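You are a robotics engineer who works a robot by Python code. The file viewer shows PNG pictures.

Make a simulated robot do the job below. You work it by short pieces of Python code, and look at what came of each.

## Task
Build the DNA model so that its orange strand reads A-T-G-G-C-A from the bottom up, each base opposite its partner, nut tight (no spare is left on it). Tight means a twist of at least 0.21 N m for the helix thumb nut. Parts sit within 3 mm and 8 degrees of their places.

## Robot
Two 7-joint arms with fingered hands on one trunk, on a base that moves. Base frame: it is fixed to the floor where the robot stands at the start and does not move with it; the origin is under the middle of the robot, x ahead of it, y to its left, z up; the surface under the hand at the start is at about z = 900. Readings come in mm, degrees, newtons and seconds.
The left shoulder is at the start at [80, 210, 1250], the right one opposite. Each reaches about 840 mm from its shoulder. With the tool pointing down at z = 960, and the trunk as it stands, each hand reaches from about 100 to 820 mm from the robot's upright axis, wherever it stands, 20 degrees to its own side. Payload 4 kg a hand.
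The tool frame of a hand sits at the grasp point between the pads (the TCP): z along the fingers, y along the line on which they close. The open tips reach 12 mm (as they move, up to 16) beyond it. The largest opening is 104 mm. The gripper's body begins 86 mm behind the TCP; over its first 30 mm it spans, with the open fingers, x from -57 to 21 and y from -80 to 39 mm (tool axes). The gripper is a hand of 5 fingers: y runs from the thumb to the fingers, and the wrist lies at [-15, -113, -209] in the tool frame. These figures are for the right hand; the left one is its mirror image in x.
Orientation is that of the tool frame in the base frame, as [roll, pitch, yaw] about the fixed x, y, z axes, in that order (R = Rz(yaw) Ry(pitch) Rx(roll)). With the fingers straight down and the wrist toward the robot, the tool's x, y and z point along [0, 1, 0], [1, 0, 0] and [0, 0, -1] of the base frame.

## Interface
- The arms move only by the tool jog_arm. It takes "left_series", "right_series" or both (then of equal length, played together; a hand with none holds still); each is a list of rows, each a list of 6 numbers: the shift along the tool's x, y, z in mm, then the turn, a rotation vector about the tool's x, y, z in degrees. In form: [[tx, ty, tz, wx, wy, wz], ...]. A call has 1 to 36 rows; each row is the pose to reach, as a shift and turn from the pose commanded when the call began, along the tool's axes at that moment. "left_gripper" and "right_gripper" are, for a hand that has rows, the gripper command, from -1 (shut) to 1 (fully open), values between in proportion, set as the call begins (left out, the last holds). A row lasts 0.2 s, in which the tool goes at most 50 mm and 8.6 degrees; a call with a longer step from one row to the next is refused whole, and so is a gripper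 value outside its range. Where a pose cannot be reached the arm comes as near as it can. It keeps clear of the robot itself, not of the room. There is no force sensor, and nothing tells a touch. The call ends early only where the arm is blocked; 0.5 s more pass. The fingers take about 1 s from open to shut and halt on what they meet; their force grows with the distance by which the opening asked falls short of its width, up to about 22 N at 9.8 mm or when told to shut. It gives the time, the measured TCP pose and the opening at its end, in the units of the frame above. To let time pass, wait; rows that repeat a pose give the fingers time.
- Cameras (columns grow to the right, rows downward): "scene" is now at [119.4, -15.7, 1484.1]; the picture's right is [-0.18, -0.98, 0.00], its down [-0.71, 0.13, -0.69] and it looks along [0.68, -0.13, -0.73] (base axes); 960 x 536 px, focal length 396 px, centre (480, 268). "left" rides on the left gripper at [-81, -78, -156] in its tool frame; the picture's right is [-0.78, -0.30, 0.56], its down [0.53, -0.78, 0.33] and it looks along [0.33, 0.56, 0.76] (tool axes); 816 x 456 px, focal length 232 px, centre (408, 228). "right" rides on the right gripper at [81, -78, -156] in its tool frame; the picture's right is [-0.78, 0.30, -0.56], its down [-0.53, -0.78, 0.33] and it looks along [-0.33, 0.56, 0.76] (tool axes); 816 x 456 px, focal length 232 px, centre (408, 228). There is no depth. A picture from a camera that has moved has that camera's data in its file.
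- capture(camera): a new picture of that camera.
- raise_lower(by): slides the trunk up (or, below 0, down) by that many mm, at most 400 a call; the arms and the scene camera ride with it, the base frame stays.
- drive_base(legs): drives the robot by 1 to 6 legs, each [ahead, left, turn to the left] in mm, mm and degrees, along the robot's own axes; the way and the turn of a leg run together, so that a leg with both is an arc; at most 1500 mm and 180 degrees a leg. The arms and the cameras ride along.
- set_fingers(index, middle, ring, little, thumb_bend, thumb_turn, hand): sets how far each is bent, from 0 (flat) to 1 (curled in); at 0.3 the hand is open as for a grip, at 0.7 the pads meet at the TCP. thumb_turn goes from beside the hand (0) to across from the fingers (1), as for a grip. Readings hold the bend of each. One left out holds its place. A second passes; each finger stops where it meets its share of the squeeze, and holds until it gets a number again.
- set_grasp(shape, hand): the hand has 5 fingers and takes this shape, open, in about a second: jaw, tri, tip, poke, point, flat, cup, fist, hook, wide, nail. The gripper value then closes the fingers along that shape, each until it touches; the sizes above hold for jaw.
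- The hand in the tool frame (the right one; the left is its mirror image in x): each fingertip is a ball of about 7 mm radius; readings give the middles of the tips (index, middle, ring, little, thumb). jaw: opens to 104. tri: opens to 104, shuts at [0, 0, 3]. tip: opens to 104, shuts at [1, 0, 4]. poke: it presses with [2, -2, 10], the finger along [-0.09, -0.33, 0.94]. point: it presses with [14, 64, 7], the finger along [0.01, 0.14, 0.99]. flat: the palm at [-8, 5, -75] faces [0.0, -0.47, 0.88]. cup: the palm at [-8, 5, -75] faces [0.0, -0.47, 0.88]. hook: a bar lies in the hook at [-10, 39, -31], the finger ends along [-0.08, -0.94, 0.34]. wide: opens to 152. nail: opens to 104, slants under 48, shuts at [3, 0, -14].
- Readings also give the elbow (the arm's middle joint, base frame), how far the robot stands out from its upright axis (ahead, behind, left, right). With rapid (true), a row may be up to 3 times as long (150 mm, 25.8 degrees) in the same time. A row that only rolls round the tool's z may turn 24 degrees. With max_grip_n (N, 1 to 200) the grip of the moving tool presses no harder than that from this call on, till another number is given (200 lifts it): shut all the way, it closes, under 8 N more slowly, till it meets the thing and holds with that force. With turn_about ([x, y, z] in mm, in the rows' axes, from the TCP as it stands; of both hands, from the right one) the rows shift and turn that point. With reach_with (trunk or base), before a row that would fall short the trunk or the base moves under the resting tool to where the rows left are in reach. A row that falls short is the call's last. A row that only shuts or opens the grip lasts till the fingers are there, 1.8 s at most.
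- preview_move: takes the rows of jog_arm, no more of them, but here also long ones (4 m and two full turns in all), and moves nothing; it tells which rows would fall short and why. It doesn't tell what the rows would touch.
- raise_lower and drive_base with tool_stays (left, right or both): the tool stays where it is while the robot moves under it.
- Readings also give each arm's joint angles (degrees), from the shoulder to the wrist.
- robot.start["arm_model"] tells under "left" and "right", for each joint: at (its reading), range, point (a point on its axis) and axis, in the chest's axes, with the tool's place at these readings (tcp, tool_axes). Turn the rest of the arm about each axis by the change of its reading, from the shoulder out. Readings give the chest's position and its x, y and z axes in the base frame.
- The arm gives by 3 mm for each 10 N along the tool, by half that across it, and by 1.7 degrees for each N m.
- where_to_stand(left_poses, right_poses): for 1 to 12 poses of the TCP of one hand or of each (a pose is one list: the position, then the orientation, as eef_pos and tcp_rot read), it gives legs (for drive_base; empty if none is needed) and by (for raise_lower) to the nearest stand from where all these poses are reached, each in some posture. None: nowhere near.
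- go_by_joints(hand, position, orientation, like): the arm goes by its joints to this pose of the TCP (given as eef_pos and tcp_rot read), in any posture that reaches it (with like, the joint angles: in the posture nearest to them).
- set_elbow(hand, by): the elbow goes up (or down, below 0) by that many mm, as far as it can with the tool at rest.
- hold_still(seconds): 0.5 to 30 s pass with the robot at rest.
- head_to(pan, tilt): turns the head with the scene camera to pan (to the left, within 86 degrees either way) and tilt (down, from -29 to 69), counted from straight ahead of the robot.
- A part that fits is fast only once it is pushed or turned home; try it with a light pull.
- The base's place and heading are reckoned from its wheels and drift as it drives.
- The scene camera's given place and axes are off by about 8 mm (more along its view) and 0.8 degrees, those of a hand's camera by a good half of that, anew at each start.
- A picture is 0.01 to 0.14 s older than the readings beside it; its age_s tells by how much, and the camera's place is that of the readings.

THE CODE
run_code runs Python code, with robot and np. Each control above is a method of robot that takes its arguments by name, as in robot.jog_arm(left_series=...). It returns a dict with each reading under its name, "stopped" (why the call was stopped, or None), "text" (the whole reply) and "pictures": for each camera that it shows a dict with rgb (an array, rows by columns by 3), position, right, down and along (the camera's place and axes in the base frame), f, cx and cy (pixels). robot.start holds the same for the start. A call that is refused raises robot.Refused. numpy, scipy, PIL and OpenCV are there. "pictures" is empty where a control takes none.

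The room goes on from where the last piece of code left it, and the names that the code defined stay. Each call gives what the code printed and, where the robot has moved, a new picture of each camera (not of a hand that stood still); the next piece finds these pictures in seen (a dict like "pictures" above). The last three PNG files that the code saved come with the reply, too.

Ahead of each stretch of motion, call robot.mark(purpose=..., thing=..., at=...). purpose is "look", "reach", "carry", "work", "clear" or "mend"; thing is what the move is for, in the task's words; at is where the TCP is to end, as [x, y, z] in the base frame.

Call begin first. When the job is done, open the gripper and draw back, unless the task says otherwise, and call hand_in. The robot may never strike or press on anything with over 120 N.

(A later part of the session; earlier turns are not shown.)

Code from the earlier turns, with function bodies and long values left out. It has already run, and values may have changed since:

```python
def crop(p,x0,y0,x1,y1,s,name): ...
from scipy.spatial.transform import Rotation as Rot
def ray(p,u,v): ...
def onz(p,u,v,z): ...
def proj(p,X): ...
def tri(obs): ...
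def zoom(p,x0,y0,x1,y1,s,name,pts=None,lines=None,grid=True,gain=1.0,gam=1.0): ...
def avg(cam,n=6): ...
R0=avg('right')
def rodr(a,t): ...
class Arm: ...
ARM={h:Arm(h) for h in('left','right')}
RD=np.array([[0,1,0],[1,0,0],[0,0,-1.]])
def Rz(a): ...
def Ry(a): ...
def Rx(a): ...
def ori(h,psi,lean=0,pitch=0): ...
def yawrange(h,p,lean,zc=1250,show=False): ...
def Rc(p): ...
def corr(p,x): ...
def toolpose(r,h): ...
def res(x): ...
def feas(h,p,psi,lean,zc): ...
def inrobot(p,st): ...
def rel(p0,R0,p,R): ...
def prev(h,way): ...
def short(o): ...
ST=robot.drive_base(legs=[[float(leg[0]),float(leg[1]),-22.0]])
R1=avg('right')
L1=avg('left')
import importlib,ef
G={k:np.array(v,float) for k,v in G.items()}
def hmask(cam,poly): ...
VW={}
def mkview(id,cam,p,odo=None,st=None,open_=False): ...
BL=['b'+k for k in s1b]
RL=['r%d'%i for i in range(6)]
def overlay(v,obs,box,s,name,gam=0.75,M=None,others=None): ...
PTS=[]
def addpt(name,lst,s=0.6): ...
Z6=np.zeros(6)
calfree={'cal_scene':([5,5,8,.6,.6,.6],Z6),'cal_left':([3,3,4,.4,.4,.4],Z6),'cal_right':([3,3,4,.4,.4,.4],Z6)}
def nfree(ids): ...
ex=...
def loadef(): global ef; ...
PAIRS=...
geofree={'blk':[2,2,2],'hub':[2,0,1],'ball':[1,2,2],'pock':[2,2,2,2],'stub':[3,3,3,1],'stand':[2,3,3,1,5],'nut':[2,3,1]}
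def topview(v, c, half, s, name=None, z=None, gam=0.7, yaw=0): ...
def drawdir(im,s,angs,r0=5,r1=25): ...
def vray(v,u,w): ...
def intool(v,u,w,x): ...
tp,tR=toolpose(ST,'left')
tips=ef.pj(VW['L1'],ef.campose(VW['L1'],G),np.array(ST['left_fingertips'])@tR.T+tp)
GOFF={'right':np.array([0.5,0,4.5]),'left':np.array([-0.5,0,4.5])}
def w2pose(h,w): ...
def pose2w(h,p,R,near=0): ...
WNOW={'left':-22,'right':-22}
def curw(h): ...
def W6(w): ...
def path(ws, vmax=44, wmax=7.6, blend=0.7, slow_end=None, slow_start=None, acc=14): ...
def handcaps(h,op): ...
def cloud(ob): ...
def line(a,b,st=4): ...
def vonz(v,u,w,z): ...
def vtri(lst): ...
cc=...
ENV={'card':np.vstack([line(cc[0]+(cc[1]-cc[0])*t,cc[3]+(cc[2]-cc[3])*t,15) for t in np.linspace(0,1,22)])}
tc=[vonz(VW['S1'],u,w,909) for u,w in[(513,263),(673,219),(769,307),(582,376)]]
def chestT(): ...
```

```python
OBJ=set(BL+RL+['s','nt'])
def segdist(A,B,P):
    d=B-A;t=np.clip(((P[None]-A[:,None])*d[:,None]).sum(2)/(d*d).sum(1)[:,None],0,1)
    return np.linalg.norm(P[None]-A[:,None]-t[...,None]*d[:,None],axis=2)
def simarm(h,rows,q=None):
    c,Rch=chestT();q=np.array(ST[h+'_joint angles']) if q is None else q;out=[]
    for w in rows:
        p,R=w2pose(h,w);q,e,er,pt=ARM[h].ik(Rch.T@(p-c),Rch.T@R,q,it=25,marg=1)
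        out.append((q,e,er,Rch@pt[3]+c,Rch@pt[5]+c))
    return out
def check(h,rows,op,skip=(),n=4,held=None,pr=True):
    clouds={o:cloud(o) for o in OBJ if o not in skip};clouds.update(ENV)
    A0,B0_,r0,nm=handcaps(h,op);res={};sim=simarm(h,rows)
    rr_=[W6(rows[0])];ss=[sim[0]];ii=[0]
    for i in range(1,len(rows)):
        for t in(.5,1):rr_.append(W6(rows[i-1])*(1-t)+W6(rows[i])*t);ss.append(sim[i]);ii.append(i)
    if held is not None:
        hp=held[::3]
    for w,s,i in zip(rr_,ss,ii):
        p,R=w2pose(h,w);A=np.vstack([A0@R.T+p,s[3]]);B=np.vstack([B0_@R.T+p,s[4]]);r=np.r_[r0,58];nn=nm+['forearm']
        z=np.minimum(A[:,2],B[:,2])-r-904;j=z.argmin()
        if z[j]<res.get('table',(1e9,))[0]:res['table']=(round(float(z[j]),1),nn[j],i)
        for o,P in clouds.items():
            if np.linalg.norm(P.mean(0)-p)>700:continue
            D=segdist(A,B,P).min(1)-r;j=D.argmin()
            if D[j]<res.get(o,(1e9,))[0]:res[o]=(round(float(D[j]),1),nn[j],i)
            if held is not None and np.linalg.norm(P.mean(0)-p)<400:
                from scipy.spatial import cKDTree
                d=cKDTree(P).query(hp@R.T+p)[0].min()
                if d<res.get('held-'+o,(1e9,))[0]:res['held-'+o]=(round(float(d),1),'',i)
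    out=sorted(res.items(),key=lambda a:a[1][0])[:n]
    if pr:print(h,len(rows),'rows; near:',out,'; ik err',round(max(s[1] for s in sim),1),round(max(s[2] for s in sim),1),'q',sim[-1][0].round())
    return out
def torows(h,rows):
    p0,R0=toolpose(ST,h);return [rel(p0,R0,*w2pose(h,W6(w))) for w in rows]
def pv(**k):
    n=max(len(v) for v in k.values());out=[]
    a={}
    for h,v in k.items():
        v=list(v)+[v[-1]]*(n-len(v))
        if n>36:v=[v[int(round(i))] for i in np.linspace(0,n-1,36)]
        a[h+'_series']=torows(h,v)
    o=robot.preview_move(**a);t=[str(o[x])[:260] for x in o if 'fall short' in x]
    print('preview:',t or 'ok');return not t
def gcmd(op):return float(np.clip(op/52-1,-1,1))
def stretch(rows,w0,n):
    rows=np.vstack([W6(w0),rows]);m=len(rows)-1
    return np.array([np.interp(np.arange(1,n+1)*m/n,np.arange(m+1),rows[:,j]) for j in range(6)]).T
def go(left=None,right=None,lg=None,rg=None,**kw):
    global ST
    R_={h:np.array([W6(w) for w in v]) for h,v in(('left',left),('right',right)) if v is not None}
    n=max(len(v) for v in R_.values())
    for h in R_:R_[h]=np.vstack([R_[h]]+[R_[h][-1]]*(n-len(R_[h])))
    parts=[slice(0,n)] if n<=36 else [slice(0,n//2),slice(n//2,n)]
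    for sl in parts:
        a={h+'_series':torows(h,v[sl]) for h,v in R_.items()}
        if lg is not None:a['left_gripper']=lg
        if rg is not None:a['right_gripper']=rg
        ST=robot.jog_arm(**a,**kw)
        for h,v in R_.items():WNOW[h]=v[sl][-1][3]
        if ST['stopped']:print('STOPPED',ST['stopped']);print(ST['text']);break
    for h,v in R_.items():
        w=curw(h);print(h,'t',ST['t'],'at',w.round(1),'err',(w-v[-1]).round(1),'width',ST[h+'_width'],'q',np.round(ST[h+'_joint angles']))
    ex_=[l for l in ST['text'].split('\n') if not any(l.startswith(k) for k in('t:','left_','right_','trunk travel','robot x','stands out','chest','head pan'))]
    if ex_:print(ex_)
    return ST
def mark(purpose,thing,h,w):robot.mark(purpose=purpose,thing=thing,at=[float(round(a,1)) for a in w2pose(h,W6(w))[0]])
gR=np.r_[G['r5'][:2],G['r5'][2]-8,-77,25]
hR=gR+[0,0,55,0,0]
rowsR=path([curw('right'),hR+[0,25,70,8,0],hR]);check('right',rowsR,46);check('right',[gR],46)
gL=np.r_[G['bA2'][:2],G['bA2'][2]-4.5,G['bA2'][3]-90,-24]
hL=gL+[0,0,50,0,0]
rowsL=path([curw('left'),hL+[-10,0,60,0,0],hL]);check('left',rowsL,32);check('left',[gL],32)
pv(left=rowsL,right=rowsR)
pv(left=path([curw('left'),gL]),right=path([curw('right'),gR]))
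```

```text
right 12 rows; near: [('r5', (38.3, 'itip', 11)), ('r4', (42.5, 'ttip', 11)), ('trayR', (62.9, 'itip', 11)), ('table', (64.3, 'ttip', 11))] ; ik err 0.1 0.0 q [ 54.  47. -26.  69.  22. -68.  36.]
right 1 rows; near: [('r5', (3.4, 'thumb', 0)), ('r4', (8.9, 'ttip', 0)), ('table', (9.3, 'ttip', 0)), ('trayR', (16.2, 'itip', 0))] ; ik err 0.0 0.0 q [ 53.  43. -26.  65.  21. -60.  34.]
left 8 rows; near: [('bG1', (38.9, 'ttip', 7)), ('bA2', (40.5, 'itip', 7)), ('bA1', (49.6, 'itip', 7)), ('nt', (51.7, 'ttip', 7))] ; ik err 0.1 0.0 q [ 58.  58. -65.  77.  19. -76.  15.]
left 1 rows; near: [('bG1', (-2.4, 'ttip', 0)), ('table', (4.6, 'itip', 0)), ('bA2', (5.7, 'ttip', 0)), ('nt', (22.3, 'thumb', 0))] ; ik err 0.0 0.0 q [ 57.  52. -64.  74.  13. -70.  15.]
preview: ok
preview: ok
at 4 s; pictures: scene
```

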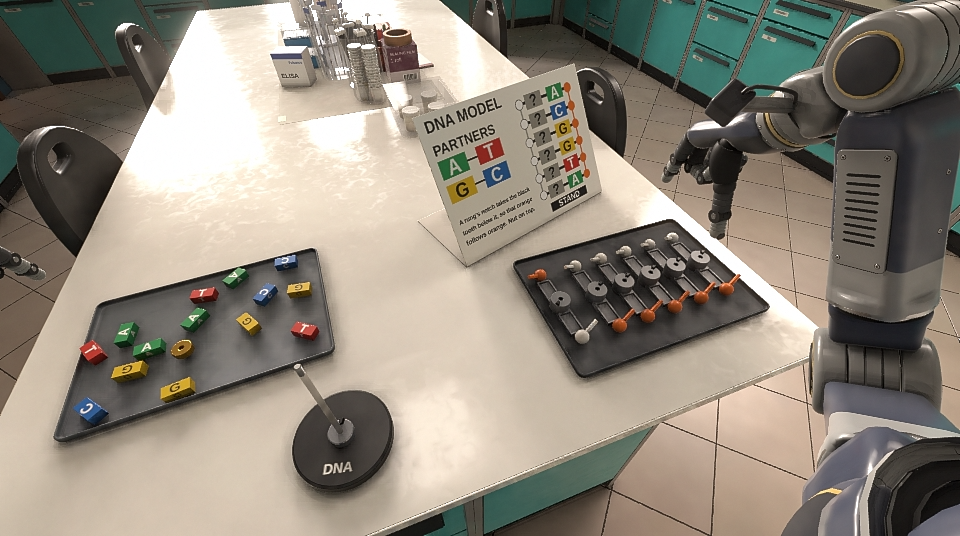

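```python
gL=np.r_[G['bA3'][:2],G['bA3'][2]-4.5,G['bA3'][3]-90,-24]
hL=gL+[0,0,50,0,0]
rowsL=path([curw('left'),hL+[-15,10,60,-10,0],hL]);check('left',rowsL,32);check('left',[gL],32)
ok=pv(left=path([curw('left'),gL]),right=path([curw('right'),gR]))
if ok:
    n=max(len(rowsL),len(rowsR))
    mark('reach','first rung and base A','right',hR)
    go(left=stretch(rowsL,curw('left'),n),right=stretch(rowsR,curw('right'),n),lg=gcmd(32),rg=gcmd(46))
    print(ST['text'])
```

```text
left 12 rows; near: [('bA3', (40.5, 'itip', 11)), ('bT2', (51.4, 'itip', 11)), ('nt', (54.5, 'ttip', 11)), ('table', (54.7, 'itip', 11))] ; ik err 0.1 0.0 q [ 21.  74. -62.  30.  15. -94.  59.]
left 1 rows; near: [('table', (4.7, 'itip', 0)), ('bA3', (5.7, 'ttip', 0)), ('bT2', (16.9, 'idx', 0)), ('nt', (33.8, 'ttip', 0))] ; ik err 0.0 0.0 q [ 18.  70. -59.  24.  12. -88.  61.]
preview: ok
left t 7.8 at [982.  236.  966.2  41.3 -23.6   0.2] err [-2.   2.8  0.5 -0.1  0.4  0.2] width 32.2 q [ 23.  73. -60.  34.  13. -96.  58.]
right t 7.8 at [ 592.  -642.3  971.9  -76.8   24.9   -0. ] err [-3.2 -0.4 -3.6  0.2 -0.1 -0. ] width 44.9 q [ 58.  49. -34.  70.  26. -67.  39.]
["left joints allow a turn about the tool's z of: [100.0, -20.0]", "right joints allow a turn about the tool's z of: [90.0, -90.0]"]
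t: 7.8
left_eef_pos: [982.9, 235.0, 970.5]
left_tcp_rot: [-179.8, -23.6, 131.2]
left_width: 32.2
left_shape: tip
left_bend: [0.57, 0.93, 0.95, 0.96, 0.58, 1.0]
left_fingertips: [[-1.3, 23.6, 3.7], [8.4, -3.6, -47.1], [25.0, -6.7, -55.6], [36.1, -8.9, -62.1], [0.3, -24.7, 3.6]]
left_joint angles: [23.0, 73.0, -60.1, 33.8, 13.3, -95.7, 58.4]
left_elbow: [680.7, 262.1, 1151.8]
right_eef_pos: [589.7, -642.8, 975.8]
right_tcp_rot: [180.0, -24.9, 13.2]
right_width: 44.9
right_shape: tip
right_bend: [0.52, 0.93, 0.95, 0.96, 0.53, 1.0]
right_fingertips: [[0.8, 29.6, 4.1], [-9.6, -4.1, -46.4], [-25.9, -7.1, -55.3], [-37.0, -8.4, -62.8], [0.0, -30.8, 3.1]]
right_joint angles: [58.5, 48.6, -34.1, 69.6, 25.6, -66.8, 39.0]
right_elbow: [264.9, -361.7, 1041.4]
left joints allow a turn about the tool's z of: [100.0, -20.0]
right joints allow a turn about the tool's z of: [90.0, -90.0]
trunk travel left (down, up): [-625.0, 215.0]
robot x, y, heading: [250.3, 73.2, -21.8]
stands out: [689.0, 270.0, 463.0, 611.0]
chest position: [249.8, 73.8, 1250.4]
chest axes: [[0.9272, -0.3746, -0.0031], [0.3746, 0.9272, 0.0005], [0.0027, -0.0017, 1.0]]
head pan, tilt: [-10.6, 46.4]
at 8 s; pictures: scene, right, left
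```

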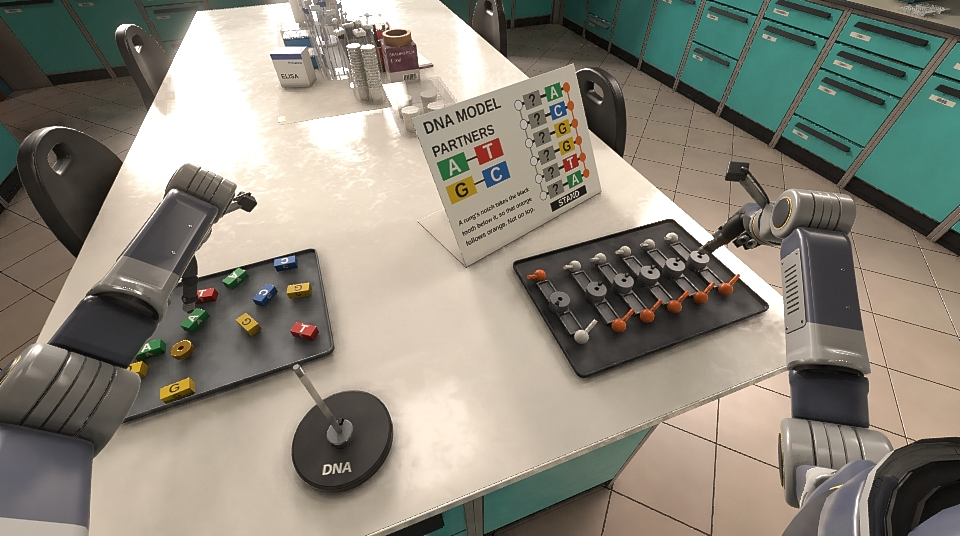

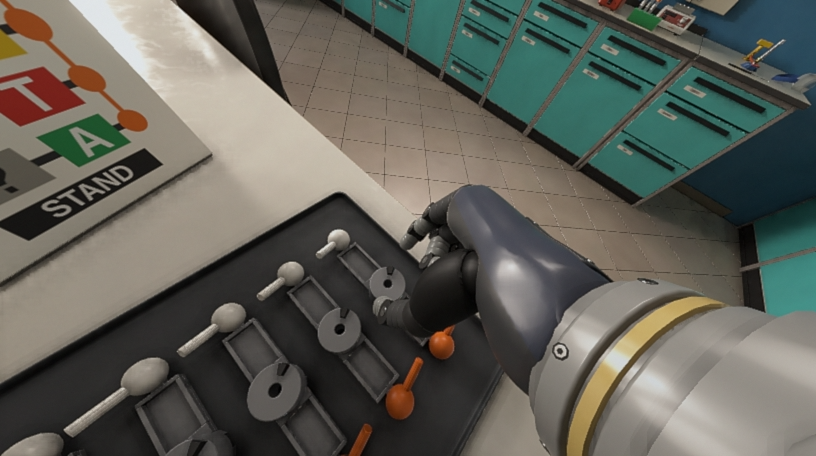

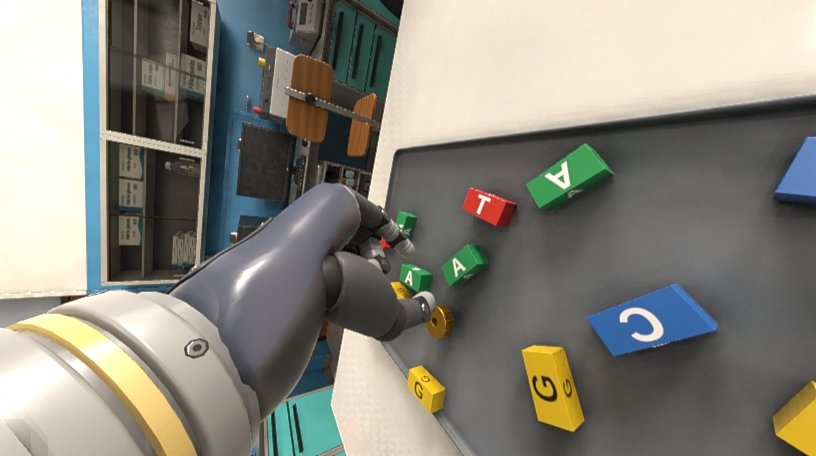

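```python
def occl(st,cam):
    O=[]
    for h in('left','right'):
        p,R=toolpose(st,h);A,B,r,nm=handcaps(h,st[h+'_width'])
        for a,b,rr_,n in zip(A,B,r,nm):
            if cam==h and n in('cam','brk','wrist','palm'):continue
            a=R@a+p;b=R@b+p;e=1.2 if cam==h else 3
            O+=[('cyl',a,b,rr_+e),('sph',a,rr_+e),('sph',b,rr_+e)]
        if cam!=h:
            el=np.array(st[h+'_elbow']);wr=R@[-15 if h=='right' else 15,-113,-209]+p
            c=np.array(st['chest position']);sh=c+np.array(st['chest axes']).T@[77,210 if h=='left' else -210,0]
            O+=[('cyl',el,wr,65),('sph',el,80),('cyl',sh,el,85)]
    return O
NV=[1]
def snap(cams=('scene','left','right'),n=4):
    NV[0]+=1;out=[]
    for cam in cams:
        p=avg(cam,n);v=mkview(cam[0].upper()+str(NV[0]),cam,p,None,ST);v['occ']=occl(ST,cam);v['st']={k:x for k,x in ST.items() if k!='pictures'};out.append(v)
    print([v['id'] for v in out]);return out
S2,L2,R2=snap()
def inview(v,obs,dmax=900):
    cp=ef.campose(v,G);out=[]
    for o in obs:
        X=G[o][:3];Y=(X-cp[0])@cp[1];u=ef.pj(v,cp,X)
        if Y[2]>30 and np.linalg.norm(Y)<dmax and -60<u[0]<v['img'].shape[1]+60 and -60<u[1]<v['img'].shape[0]+60:out.append(o)
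    return out
overlay(L2,inview(L2,BL+['nt']),(380,130,816,456),3,'a.png')
overlay(R2,inview(R2,RL),(60,200,480,456),3,'b.png',gam=0.6)
```

```text
['S2', 'L2', 'R2']
at 8 s; pictures: a.png, b.png
```

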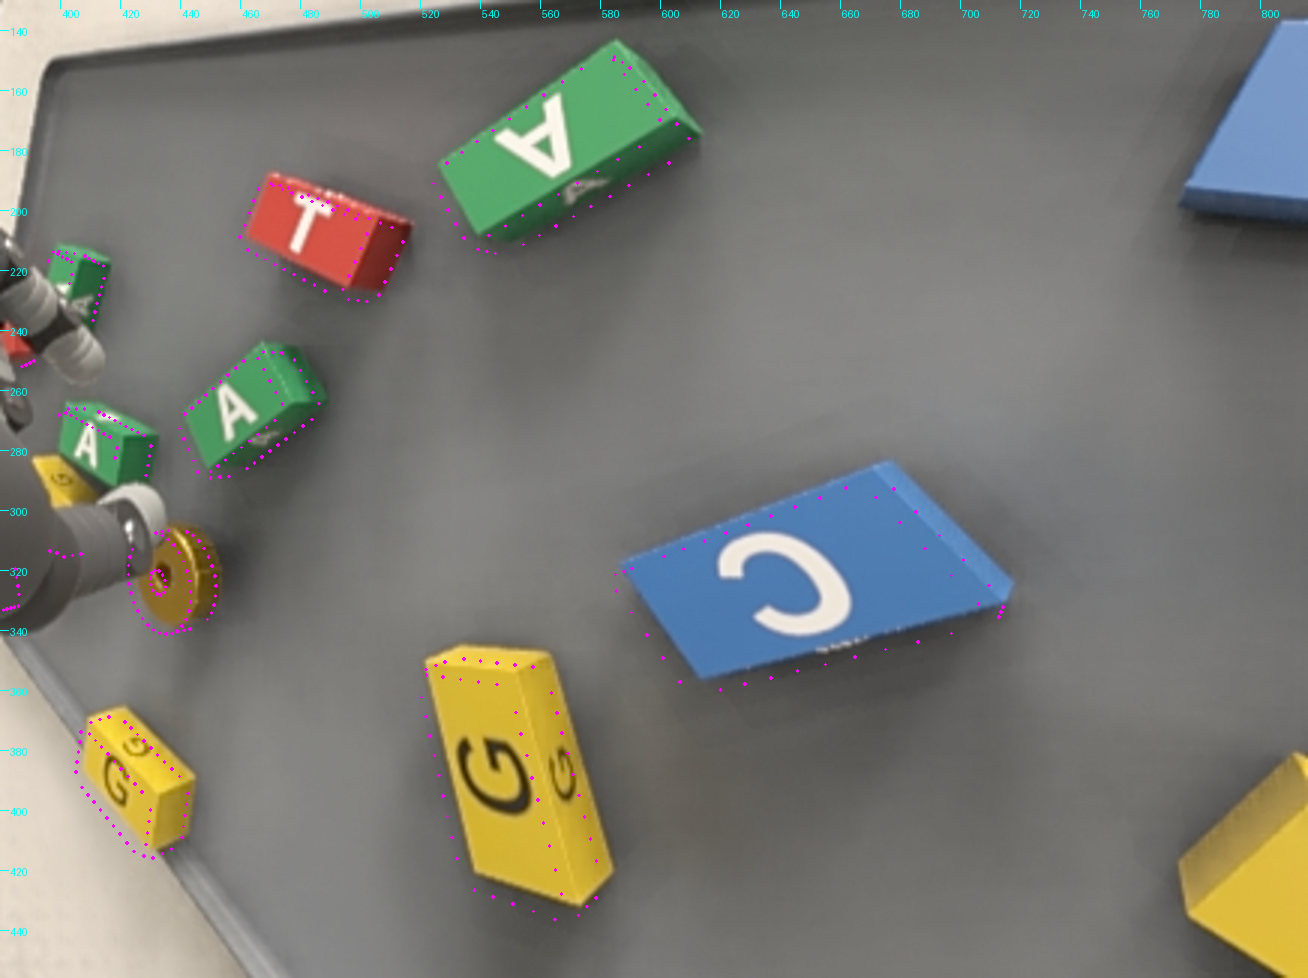

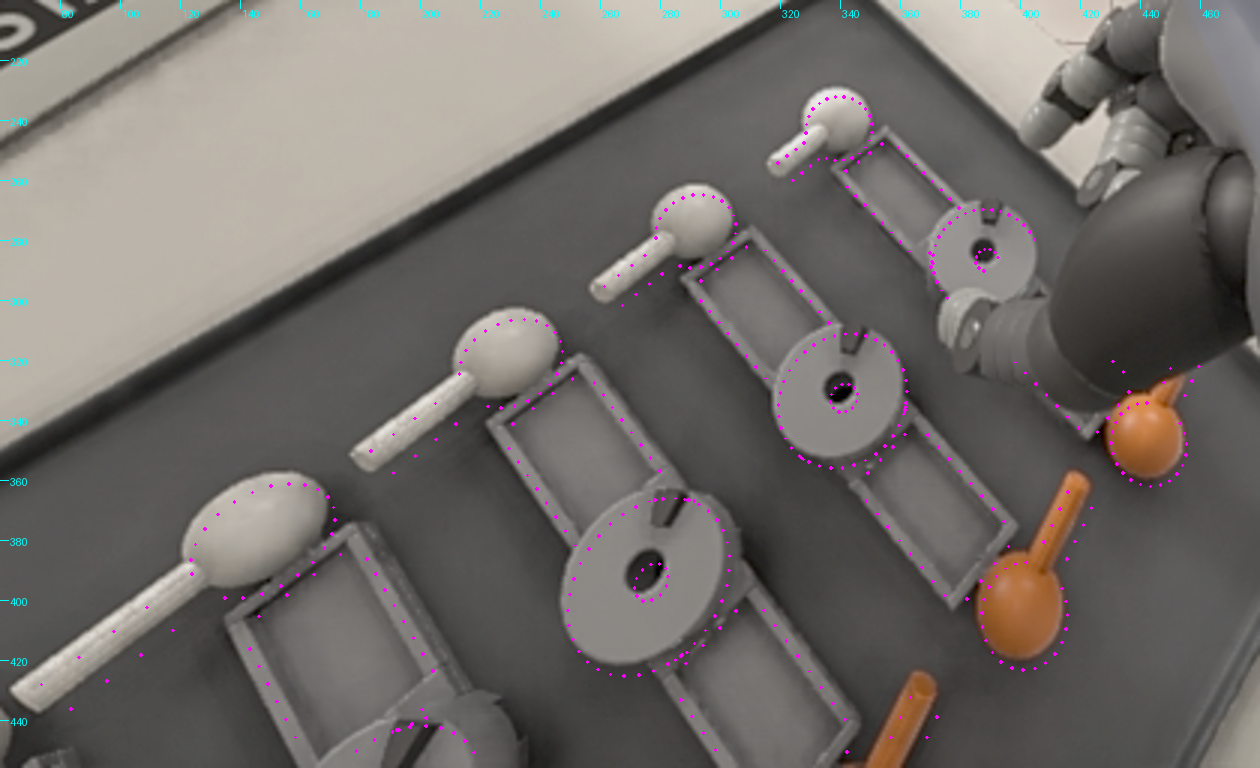

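```python
tp,tR=R2['tool']
for n,(X,Y,x) in {'tIP':(975,335,9),'tMCP':(1070,335,0),'tmeta':(1140,270,0),'iDIP':(1048,85,8),'iPIP':(1110,30,12)}.items():print(n,intool(R2,60+X/3,200+Y/3,x).round())
def lock(v,obs,rads=(7,4,2),others=None):
    ef.fit(G,[(v,o) for o in obs],{'n_'+v['id']:([4,4,4,.6,.6,.6],Z6)},rads=rads,others=others,verbose=False);print(v['id'],G['n_'+v['id']])
oL=['bA3','bT2','bA4','bC2','bG4','bG2','nt','bA2'];oR=['r2','r3','r4','r5']
lock(L2,oL);lock(R2,oR)
PAIRS+=[(L2,o) for o in oL]+[(R2,o) for o in oR]+[(S2,o) for o in RL+['s','nt','bG2','bG4','bT3','bG3','bC2','bC3','bA4']]
def ba(rads=(1.5,1.0),show=()):
    ids={v['id'] for v,o in PAIRS};obs={o for v,o in PAIRS}
    free=dict(calfree);free['odo0']=[10,10,1];free.update(geofree);free.update(nfree(ids))
    for o in obs:free[o]=[20,20,20,0 if o[0] in 'sn' else 10]+[3,3][:len(G[o])-4]
    for p in{p[1] for p in PTS}:free[p]=[50,50,50]
    SD,M,rr=ef.fit(G,PAIRS,free,rads=rads,pts=PTS,extra=ex)
    for k in['cal_scene','cal_left','cal_right','odo0']+list(geofree)+list(show):print(k,G[k],SD[k])
    for i in sorted(ids):print(i,G['n_'+i],round(float(np.median(np.concatenate([abs(r) for m,r in zip(M,rr) if m['v']['id']==i]+[np.zeros(1)])))*.35,2),end=' | ')
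    return SD,M
SD,M=ba(show=['s','nt','r5','r0','bA3'])
overlay(L2,oL,(380,130,816,456),3,'a.png')
overlay(R2,oR,(200,200,480,456),5,'b.png',gam=0.6)
```

```text
tIP [  9. -39. -14.]
tMCP [  0. -37. -37.]
tmeta [  0. -25. -55.]
iDIP [ 8. 40. -0.]
iPIP [ 12.  42. -34.]
L2 [-2.57  0.78  1.9  -0.13  0.26  0.05]
R2 [-3.03  1.41 -1.94 -0.37 -0.33 -0.02]
edges 7993 median px 0.127
cal_scene [-2.3   0.51 -5.75  0.27 -0.8   0.03] [0.91 1.11 1.52 0.04 0.06 0.06]
cal_left [-1.64 -0.29  5.04 -0.24  0.24  0.37] [1.45 0.71 1.   0.07 0.06 0.07]
cal_right [ 5.25  1.6  -1.79  0.24  0.27 -0.61] [0.7  0.66 1.72 0.07 0.06 0.08]
odo0 [ 0.94 -2.24  0.37] [0.47 0.55 0.03]
blk [40.07 20.2  16.41] [0.05 0.04 0.06]
hub [17.94 26.    3.99] [0.02 0.   0.04]
ball [ 12.04  77.22 -14.96] [0.02 0.06 0.06]
pock [ 18.71  62.97  12.09 -18.01] [0.09 0.08 0.03 0.06]
stub [25.25 73.98  3.92  3.76] [2.39 0.4  1.77 0.03]
stand [ 17.99  69.02 -13.61   3.93 177.75] [0.05 0.27 0.34 0.03 0.27]
nut [15.59 10.73  3.85] [0.06 0.18 0.09]
s [643.45  75.58 926.88 -20.  ] [0.43 0.55 1.69 0.  ]
nt [927.24 257.86 919.3    0.  ] [0.65 0.34 1.7  0.  ]
r5 [ 595.97 -644.82  928.67  168.18] [0.68 0.58 1.74 0.09]
r0 [ 661.88 -340.94  928.67  -10.49] [0.41 0.49 1.74 0.08]
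bA3 [986.52 234.16 919.43 131.18] [0.65 0.33 1.7  0.34]
L0 [-0.35  0.11  0.03  0.05 -0.05 -0.04] 0.22 | L1 [ 0.34 -0.33 -0.16 -0.06 -0.01  0.07] 0.16 | L2 [-0.07 -0.02  0.14 -0.06  0.08  0.01] 0.13 | R0 [ 0.17 -0.2  -0.18 -0.09  0.02 -0.14] 0.14 | R1 [-0.1   0.45  0.69  0.02 -0.02  0.1 ] 0.11 | R2 [ 0.03 -0.09 -0.53 -0.03 -0.06  0.05] 0.2 | S0 [ 0.46  0.24 -0.23 -0.   -0.05 -0.09] 0.12 | S1 [ 0.13 -0.05  0.01  0.01  0.03  0.05] 0.1 | S2 [-0.66  0.02  0.23  0.02  0.01  0.04] 0.1 |
at 8 s; pictures: a.png, b.png
```

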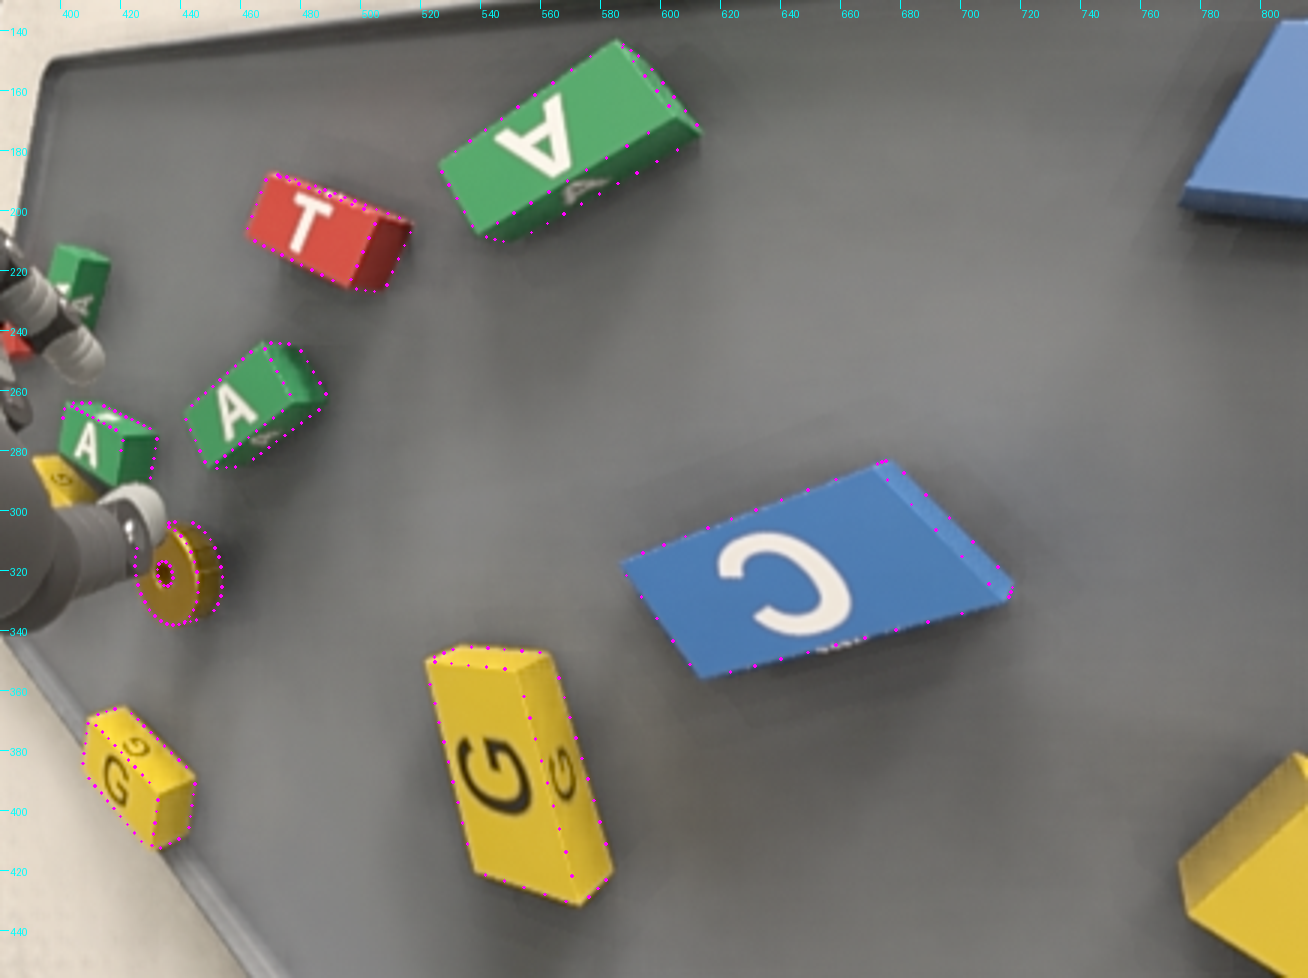

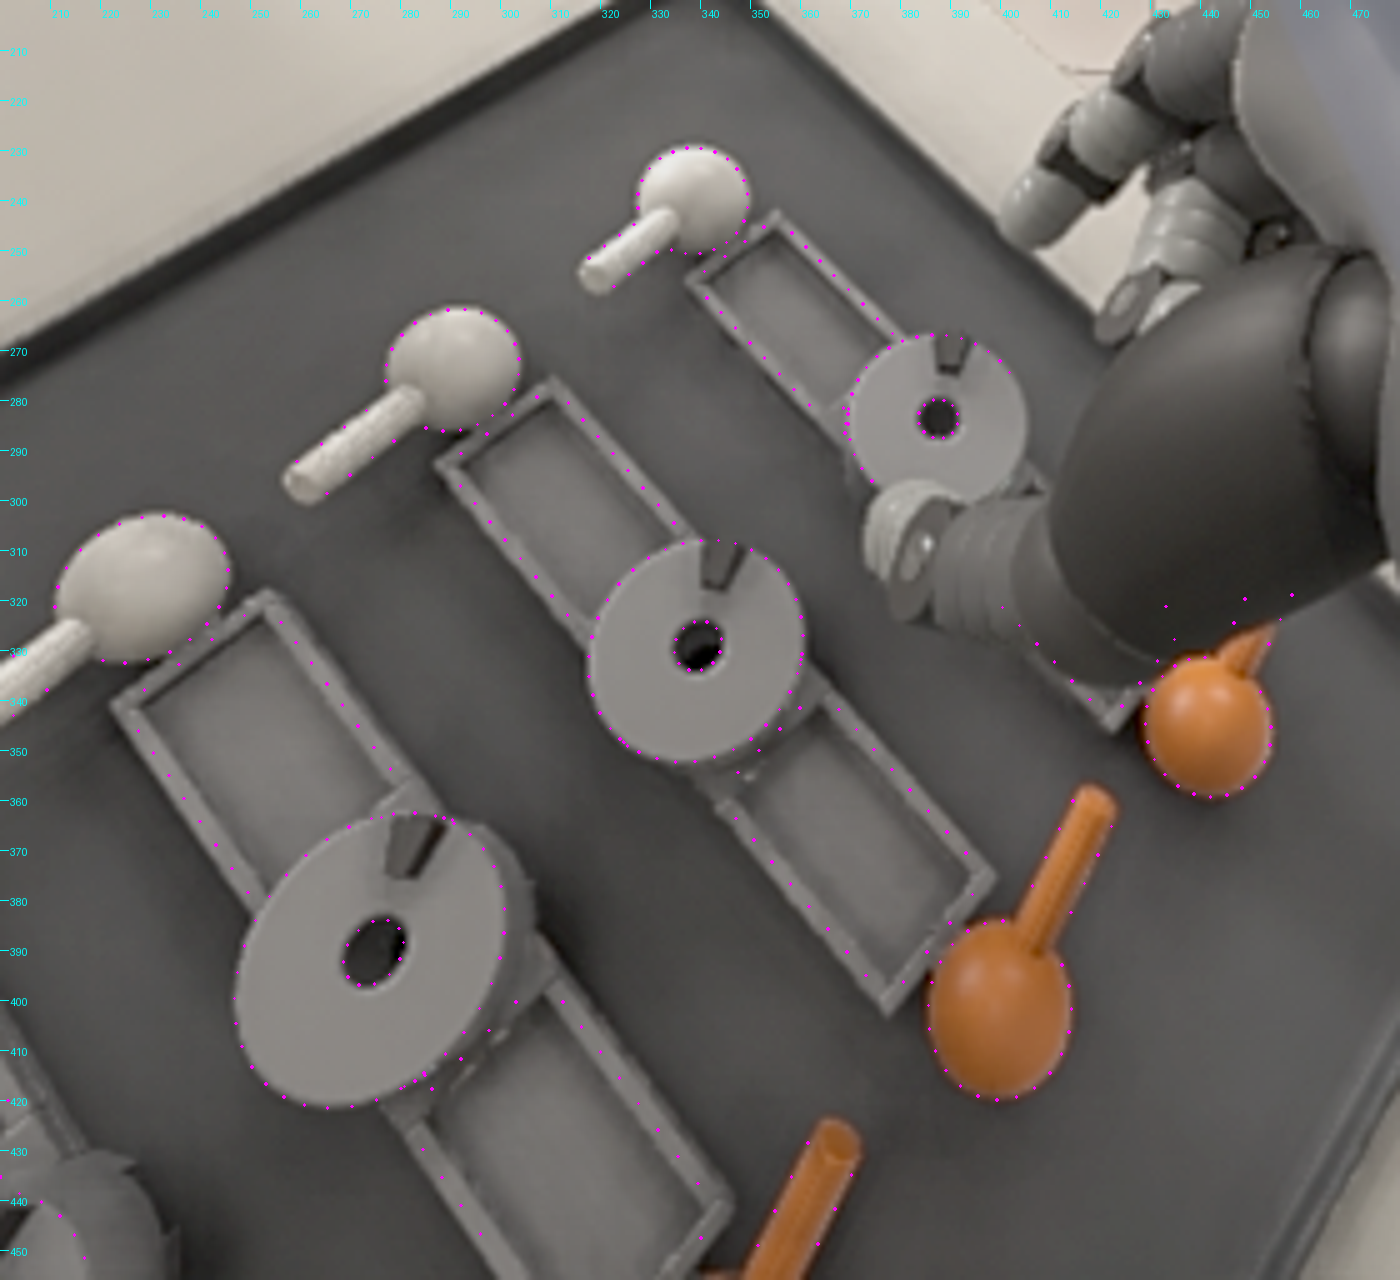

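```python
def handcaps(h,op):
    y=op/2+7.5;I=lambda a:np.interp(y,[17,30,59],a)
    ti=np.array([1,y,4.]);tt=np.array([0,-y,3.5]);dip=np.array([2,I([28,39,58]),I([-3,-4,-8])]);pip=np.array([5,I([38,43,50]),I([-28,-31,-28])])
    tip=np.array([0,-I([30,39,52]),I([-11,-14,-13])]);tm=np.array([0,-I([34,37,38]),I([-38,-41,-44])])
    C=[(ti,dip,7.2,'itip'),(dip,pip,8.5,'idx'),(pip,(8,36,-62),10,'idx'),(tt,tip,7.5,'ttip'),(tip,tm,10,'thumb'),(tm+[0,2,-8],(2,-22,-76),16,'thumb'),
       ((-10,33,-24),(-10,3,-26),8.5,'mid'),((-10,3,-26),(-9.6,-4,-46),7.5,'mid'),((-10,33,-24),(-10,34,-62),9.5,'mid'),
       ((-27,30,-30),(-26,0,-34),8.5,'ring'),((-26,0,-34),(-26,-7,-55),7.5,'ring'),((-27,30,-30),(-27,30,-66),9.5,'ring'),
       ((-43,24,-42),(-38,0,-43),8,'lit'),((-38,0,-43),(-36,-8,-61),7.5,'lit'),((-43,24,-42),(-45,22,-72),9,'lit'),
       ((10,28,-68),(-46,20,-76),12,'palm'),((6,-8,-86),(-41,-8,-88),17,'palm'),((3,-42,-112),(-38,-42,-112),21,'palm'),
       ((-15,-66,-140),(-15,-113,-209),46,'wrist'),((85,-83,-163),(85,-83,-164),34,'cam'),((85,-83,-163),(20,-108,-198),16,'brk')]
    m=np.array([1 if h=='right' else -1,1,1])
    return np.array([np.array(c[0])*m for c in C]),np.array([np.array(c[1])*m for c in C]),np.array([c[2] for c in C]),[c[3] for c in C]
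GOFF={'right':np.array([0.4,-0.5,3.7]),'left':np.array([-0.5,-0.5,3.7])}
for v in(S2,L2,R2):v['occ']=occl(v['st'],v['cam'])
gR=np.r_[G['r5'][:2],G['r5'][2]-8.5,-77,25]
rows=path([curw('right'),gR+[0,0,22,0,0],gR],slow_end=(15,8))
check('right',rows,45)
mark('reach','first rung','right',gR)
go(right=rows)
R3,=snap(('right',))
lock(R3,['r3','r4','r5'],rads=(4,2))
overlay(R3,['r4','r5'],(280,190,480,380),6,'a.png',gam=0.6)
print(ST['right_fingertips'])
```

```text
right 5 rows; near: [('r5', (4.1, 'ttip', 4)), ('table', (8.7, 'ttip', 4)), ('r4', (9.4, 'ttip', 4)), ('trayR', (12.1, 'idx', 4))] ; ik err 0.1 0.0 q [ 57.  45. -35.  64.  24. -58.  38.]
right t 9.3 at [ 599.  -645.   923.6  -76.8   24.9   -0. ] err [ 3.  -0.2  3.4  0.2 -0.1 -0. ] width 44.9 q [ 58.  46. -36.  64.  25. -59.  38.]
["right joints allow a turn about the tool's z of: [80.0, -80.0]"]
['R3']
R3 [-0.84 -0.85  1.29 -0.01 -0.16  0.1 ]
[[0.8, 29.6, 4.1], [-9.6, -4.1, -46.4], [-25.9, -7.1, -55.3], [-37.0, -8.4, -62.8], [0.0, -30.8, 3.1]]
at 9 s; pictures: scene, right, a.png
```

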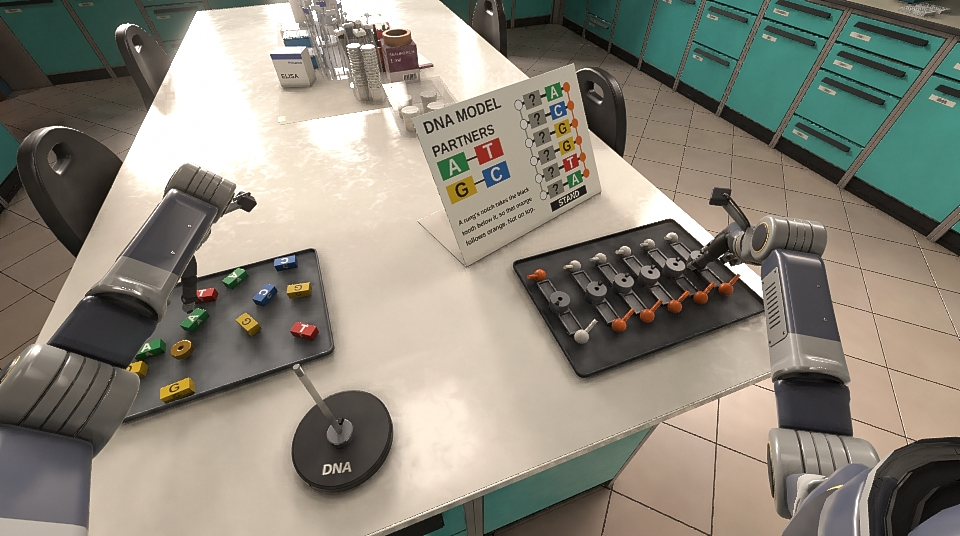

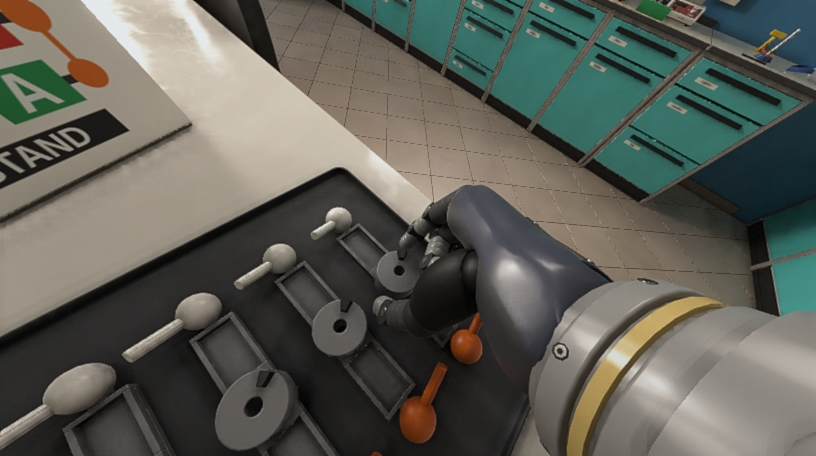

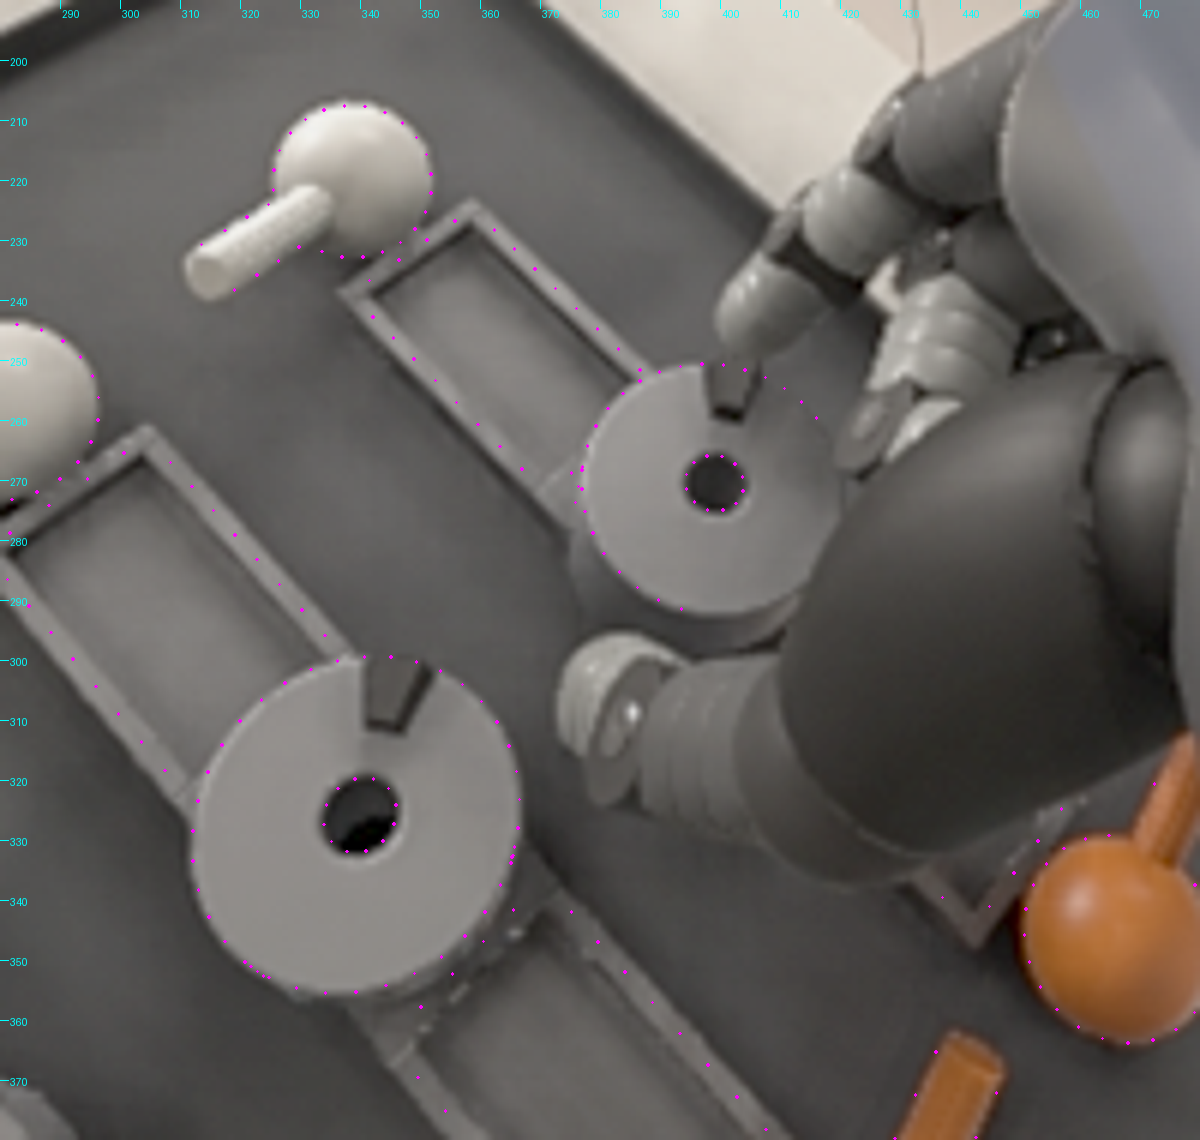

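```python
o=robot.capture(camera='right');print([k for k in o]);print(o['text'])
print(R2['p'],R2['tool'][0]+R2['tool'][1]@[81,-78,-156],R3['p'],R3['tool'][0]+R3['tool'][1]@[81,-78,-156])
for v in(R0,):pass
for i in('R0','R1','R2','R3','L0','L1','L2'):
    v=VW[i];print(i,v['tool'][1].T@(v['p']-v['tool'][0]),Rot.from_matrix(v['tool'][1].T@v['R']).as_rotvec(degrees=True))
PAIRS+=[(R3,o) for o in['r3','r4','r5']]
SD,M=ba(show=['s','r5','r0','bA3'])
```

```text
['stopped', 'text', 'taken', 'pictures']
taken
[ 580.5 -564.9 1153.2] [ 579.47 -565.08 1151.4 ] [ 587.5 -567.2 1101.8] [ 586.97 -568.18 1102.4 ]
R0 [  81.8   -78.47 -155.06] [-38.56  38.54 143.62]
R1 [  80.45  -77.42 -153.17] [-38.59  38.43 143.64]
R2 [  82.7   -77.94 -157.19] [-38.74  38.76 143.61]
R3 [  81.42  -78.84 -155.14] [-38.7   38.72 143.65]
L0 [ -80.67  -76.   -156.06] [ -38.54  -38.47 -143.6 ]
L1 [ -78.86  -79.15 -155.2 ] [ -38.4   -38.44 -143.6 ]
L2 [ -80.48  -77.25 -155.37] [ -38.79  -38.55 -143.62]
edges 8305 median px 0.13
cal_scene [-2.63  0.31 -5.47  0.26 -0.81  0.01] [0.89 1.09 1.5  0.04 0.06 0.06]
cal_left [-1.74 -0.25  5.35 -0.26  0.23  0.36] [1.44 0.7  0.99 0.07 0.06 0.07]
cal_right [ 5.62  0.97 -1.41  0.24  0.21 -0.62] [0.66 0.61 1.7  0.06 0.06 0.07]
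odo0 [ 0.8  -2.4   0.36] [0.46 0.54 0.03]
blk [40.06 20.19 16.4 ] [0.05 0.04 0.06]
hub [17.96 26.    4.2 ] [0.02 0.   0.03]
ball [ 12.05  77.3  -14.96] [0.02 0.06 0.06]
pock [ 18.68  62.82  12.12 -18.08] [0.09 0.07 0.03 0.06]
stub [25.28 74.07  3.92  3.73] [2.39 0.4  1.77 0.02]
stand [ 17.99  69.04 -13.62   3.93 177.78] [0.05 0.27 0.35 0.03 0.26]
nut [15.59 10.7   3.84] [0.06 0.18 0.1 ]
s [643.64  75.79 926.8  -20.  ] [0.42 0.53 1.67 0.  ]
r5 [ 596.65 -645.12  928.    168.17] [0.64 0.54 1.72 0.08]
r0 [ 662.56 -340.98  928.    -10.46] [0.38 0.47 1.71 0.08]
bA3 [986.51 234.43 919.36 131.19] [0.64 0.33 1.69 0.34]
L0 [-0.32  0.14  0.05  0.05 -0.05 -0.03] 0.22 | L1 [ 0.27 -0.29 -0.16 -0.06  0.01  0.06] 0.16 | L2 [-0.01 -0.01  0.11 -0.05  0.07 -0.  ] 0.13 | R0 [ 0.14 -0.22 -0.23 -0.1   0.01 -0.12] 0.14 | R1 [-0.08  0.39  0.58  0.01  0.    0.1 ] 0.13 | R2 [ 0.4   0.4  -0.96 -0.03 -0.03 -0.01] 0.15 | R3 [-0.38 -0.49  0.61  0.01 -0.06  0.05] 0.15 | S0 [ 0.46  0.22 -0.18  0.   -0.05 -0.09] 0.13 | S1 [ 0.15 -0.04 -0.01  0.01  0.04  0.05] 0.11 | S2 [-0.66  0.04  0.2   0.01  0.01  0.04] 0.11 |
at 9 s; pictures: none, as the robot has not moved
```

```python
print(ST['pictures'].keys(),seen.keys())
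tp,tR=toolpose(ST,'right')
for nm,p in list(ST['pictures'].items())+[('seen',seen['right'])]+[('cap',robot.capture(camera='right')['pictures']['right']) for i in range(3)]:
    print(nm,p['position'],tR.T@(p['position']-tp),p['age_s'],Rot.from_matrix(tR.T@Rc(p)).as_rotvec(degrees=True))
p0,R0_=toolpose(ST,'right')
o=robot.preview_move(right_series=[[0,0,0,0,0,0]]);print(o['text'])
print(np.array(ST['right_fingertips'])@tR.T+tp)
p=robot.start['pictures']['right'];tp,tR=toolpose(robot.start,'right');print(tR.T@(p['position']-tp))
```

```text
dict_keys([]) dict_keys(['scene', 'right', 'left'])
seen [ 587.5 -567.2 1101.8] [  81.42  -78.84 -155.14] 0.115 [-38.7   38.72 143.65]
cap [ 587.5 -567.2 1101.8] [  81.42  -78.84 -155.14] 0.115 [-38.7   38.72 143.65]
cap [ 587.5 -567.2 1101.8] [  81.42  -78.84 -155.14] 0.115 [-38.7   38.72 143.65]
cap [ 587.5 -567.2 1101.8] [  81.42  -78.84 -155.14] 0.115 [-38.7   38.72 143.65]
every row is in reach
right fingertips at the last pose, as now bent (base frame): [[604.0, -675.0, 923.0], [568.0, -648.0, 966.0], [549.0, -649.0, 966.0], [536.0, -651.0, 967.0], [590.0, -616.0, 924.0]]
[[ 606.35 -674.16  923.42]
 [ 568.77 -648.36  964.84]
 [ 550.04 -649.67  966.05]
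 [ 536.87 -651.42  968.18]
 [ 591.44 -615.62  923.99]]
[  81.8   -78.47 -155.06]
at 9 s; pictures: scene
```

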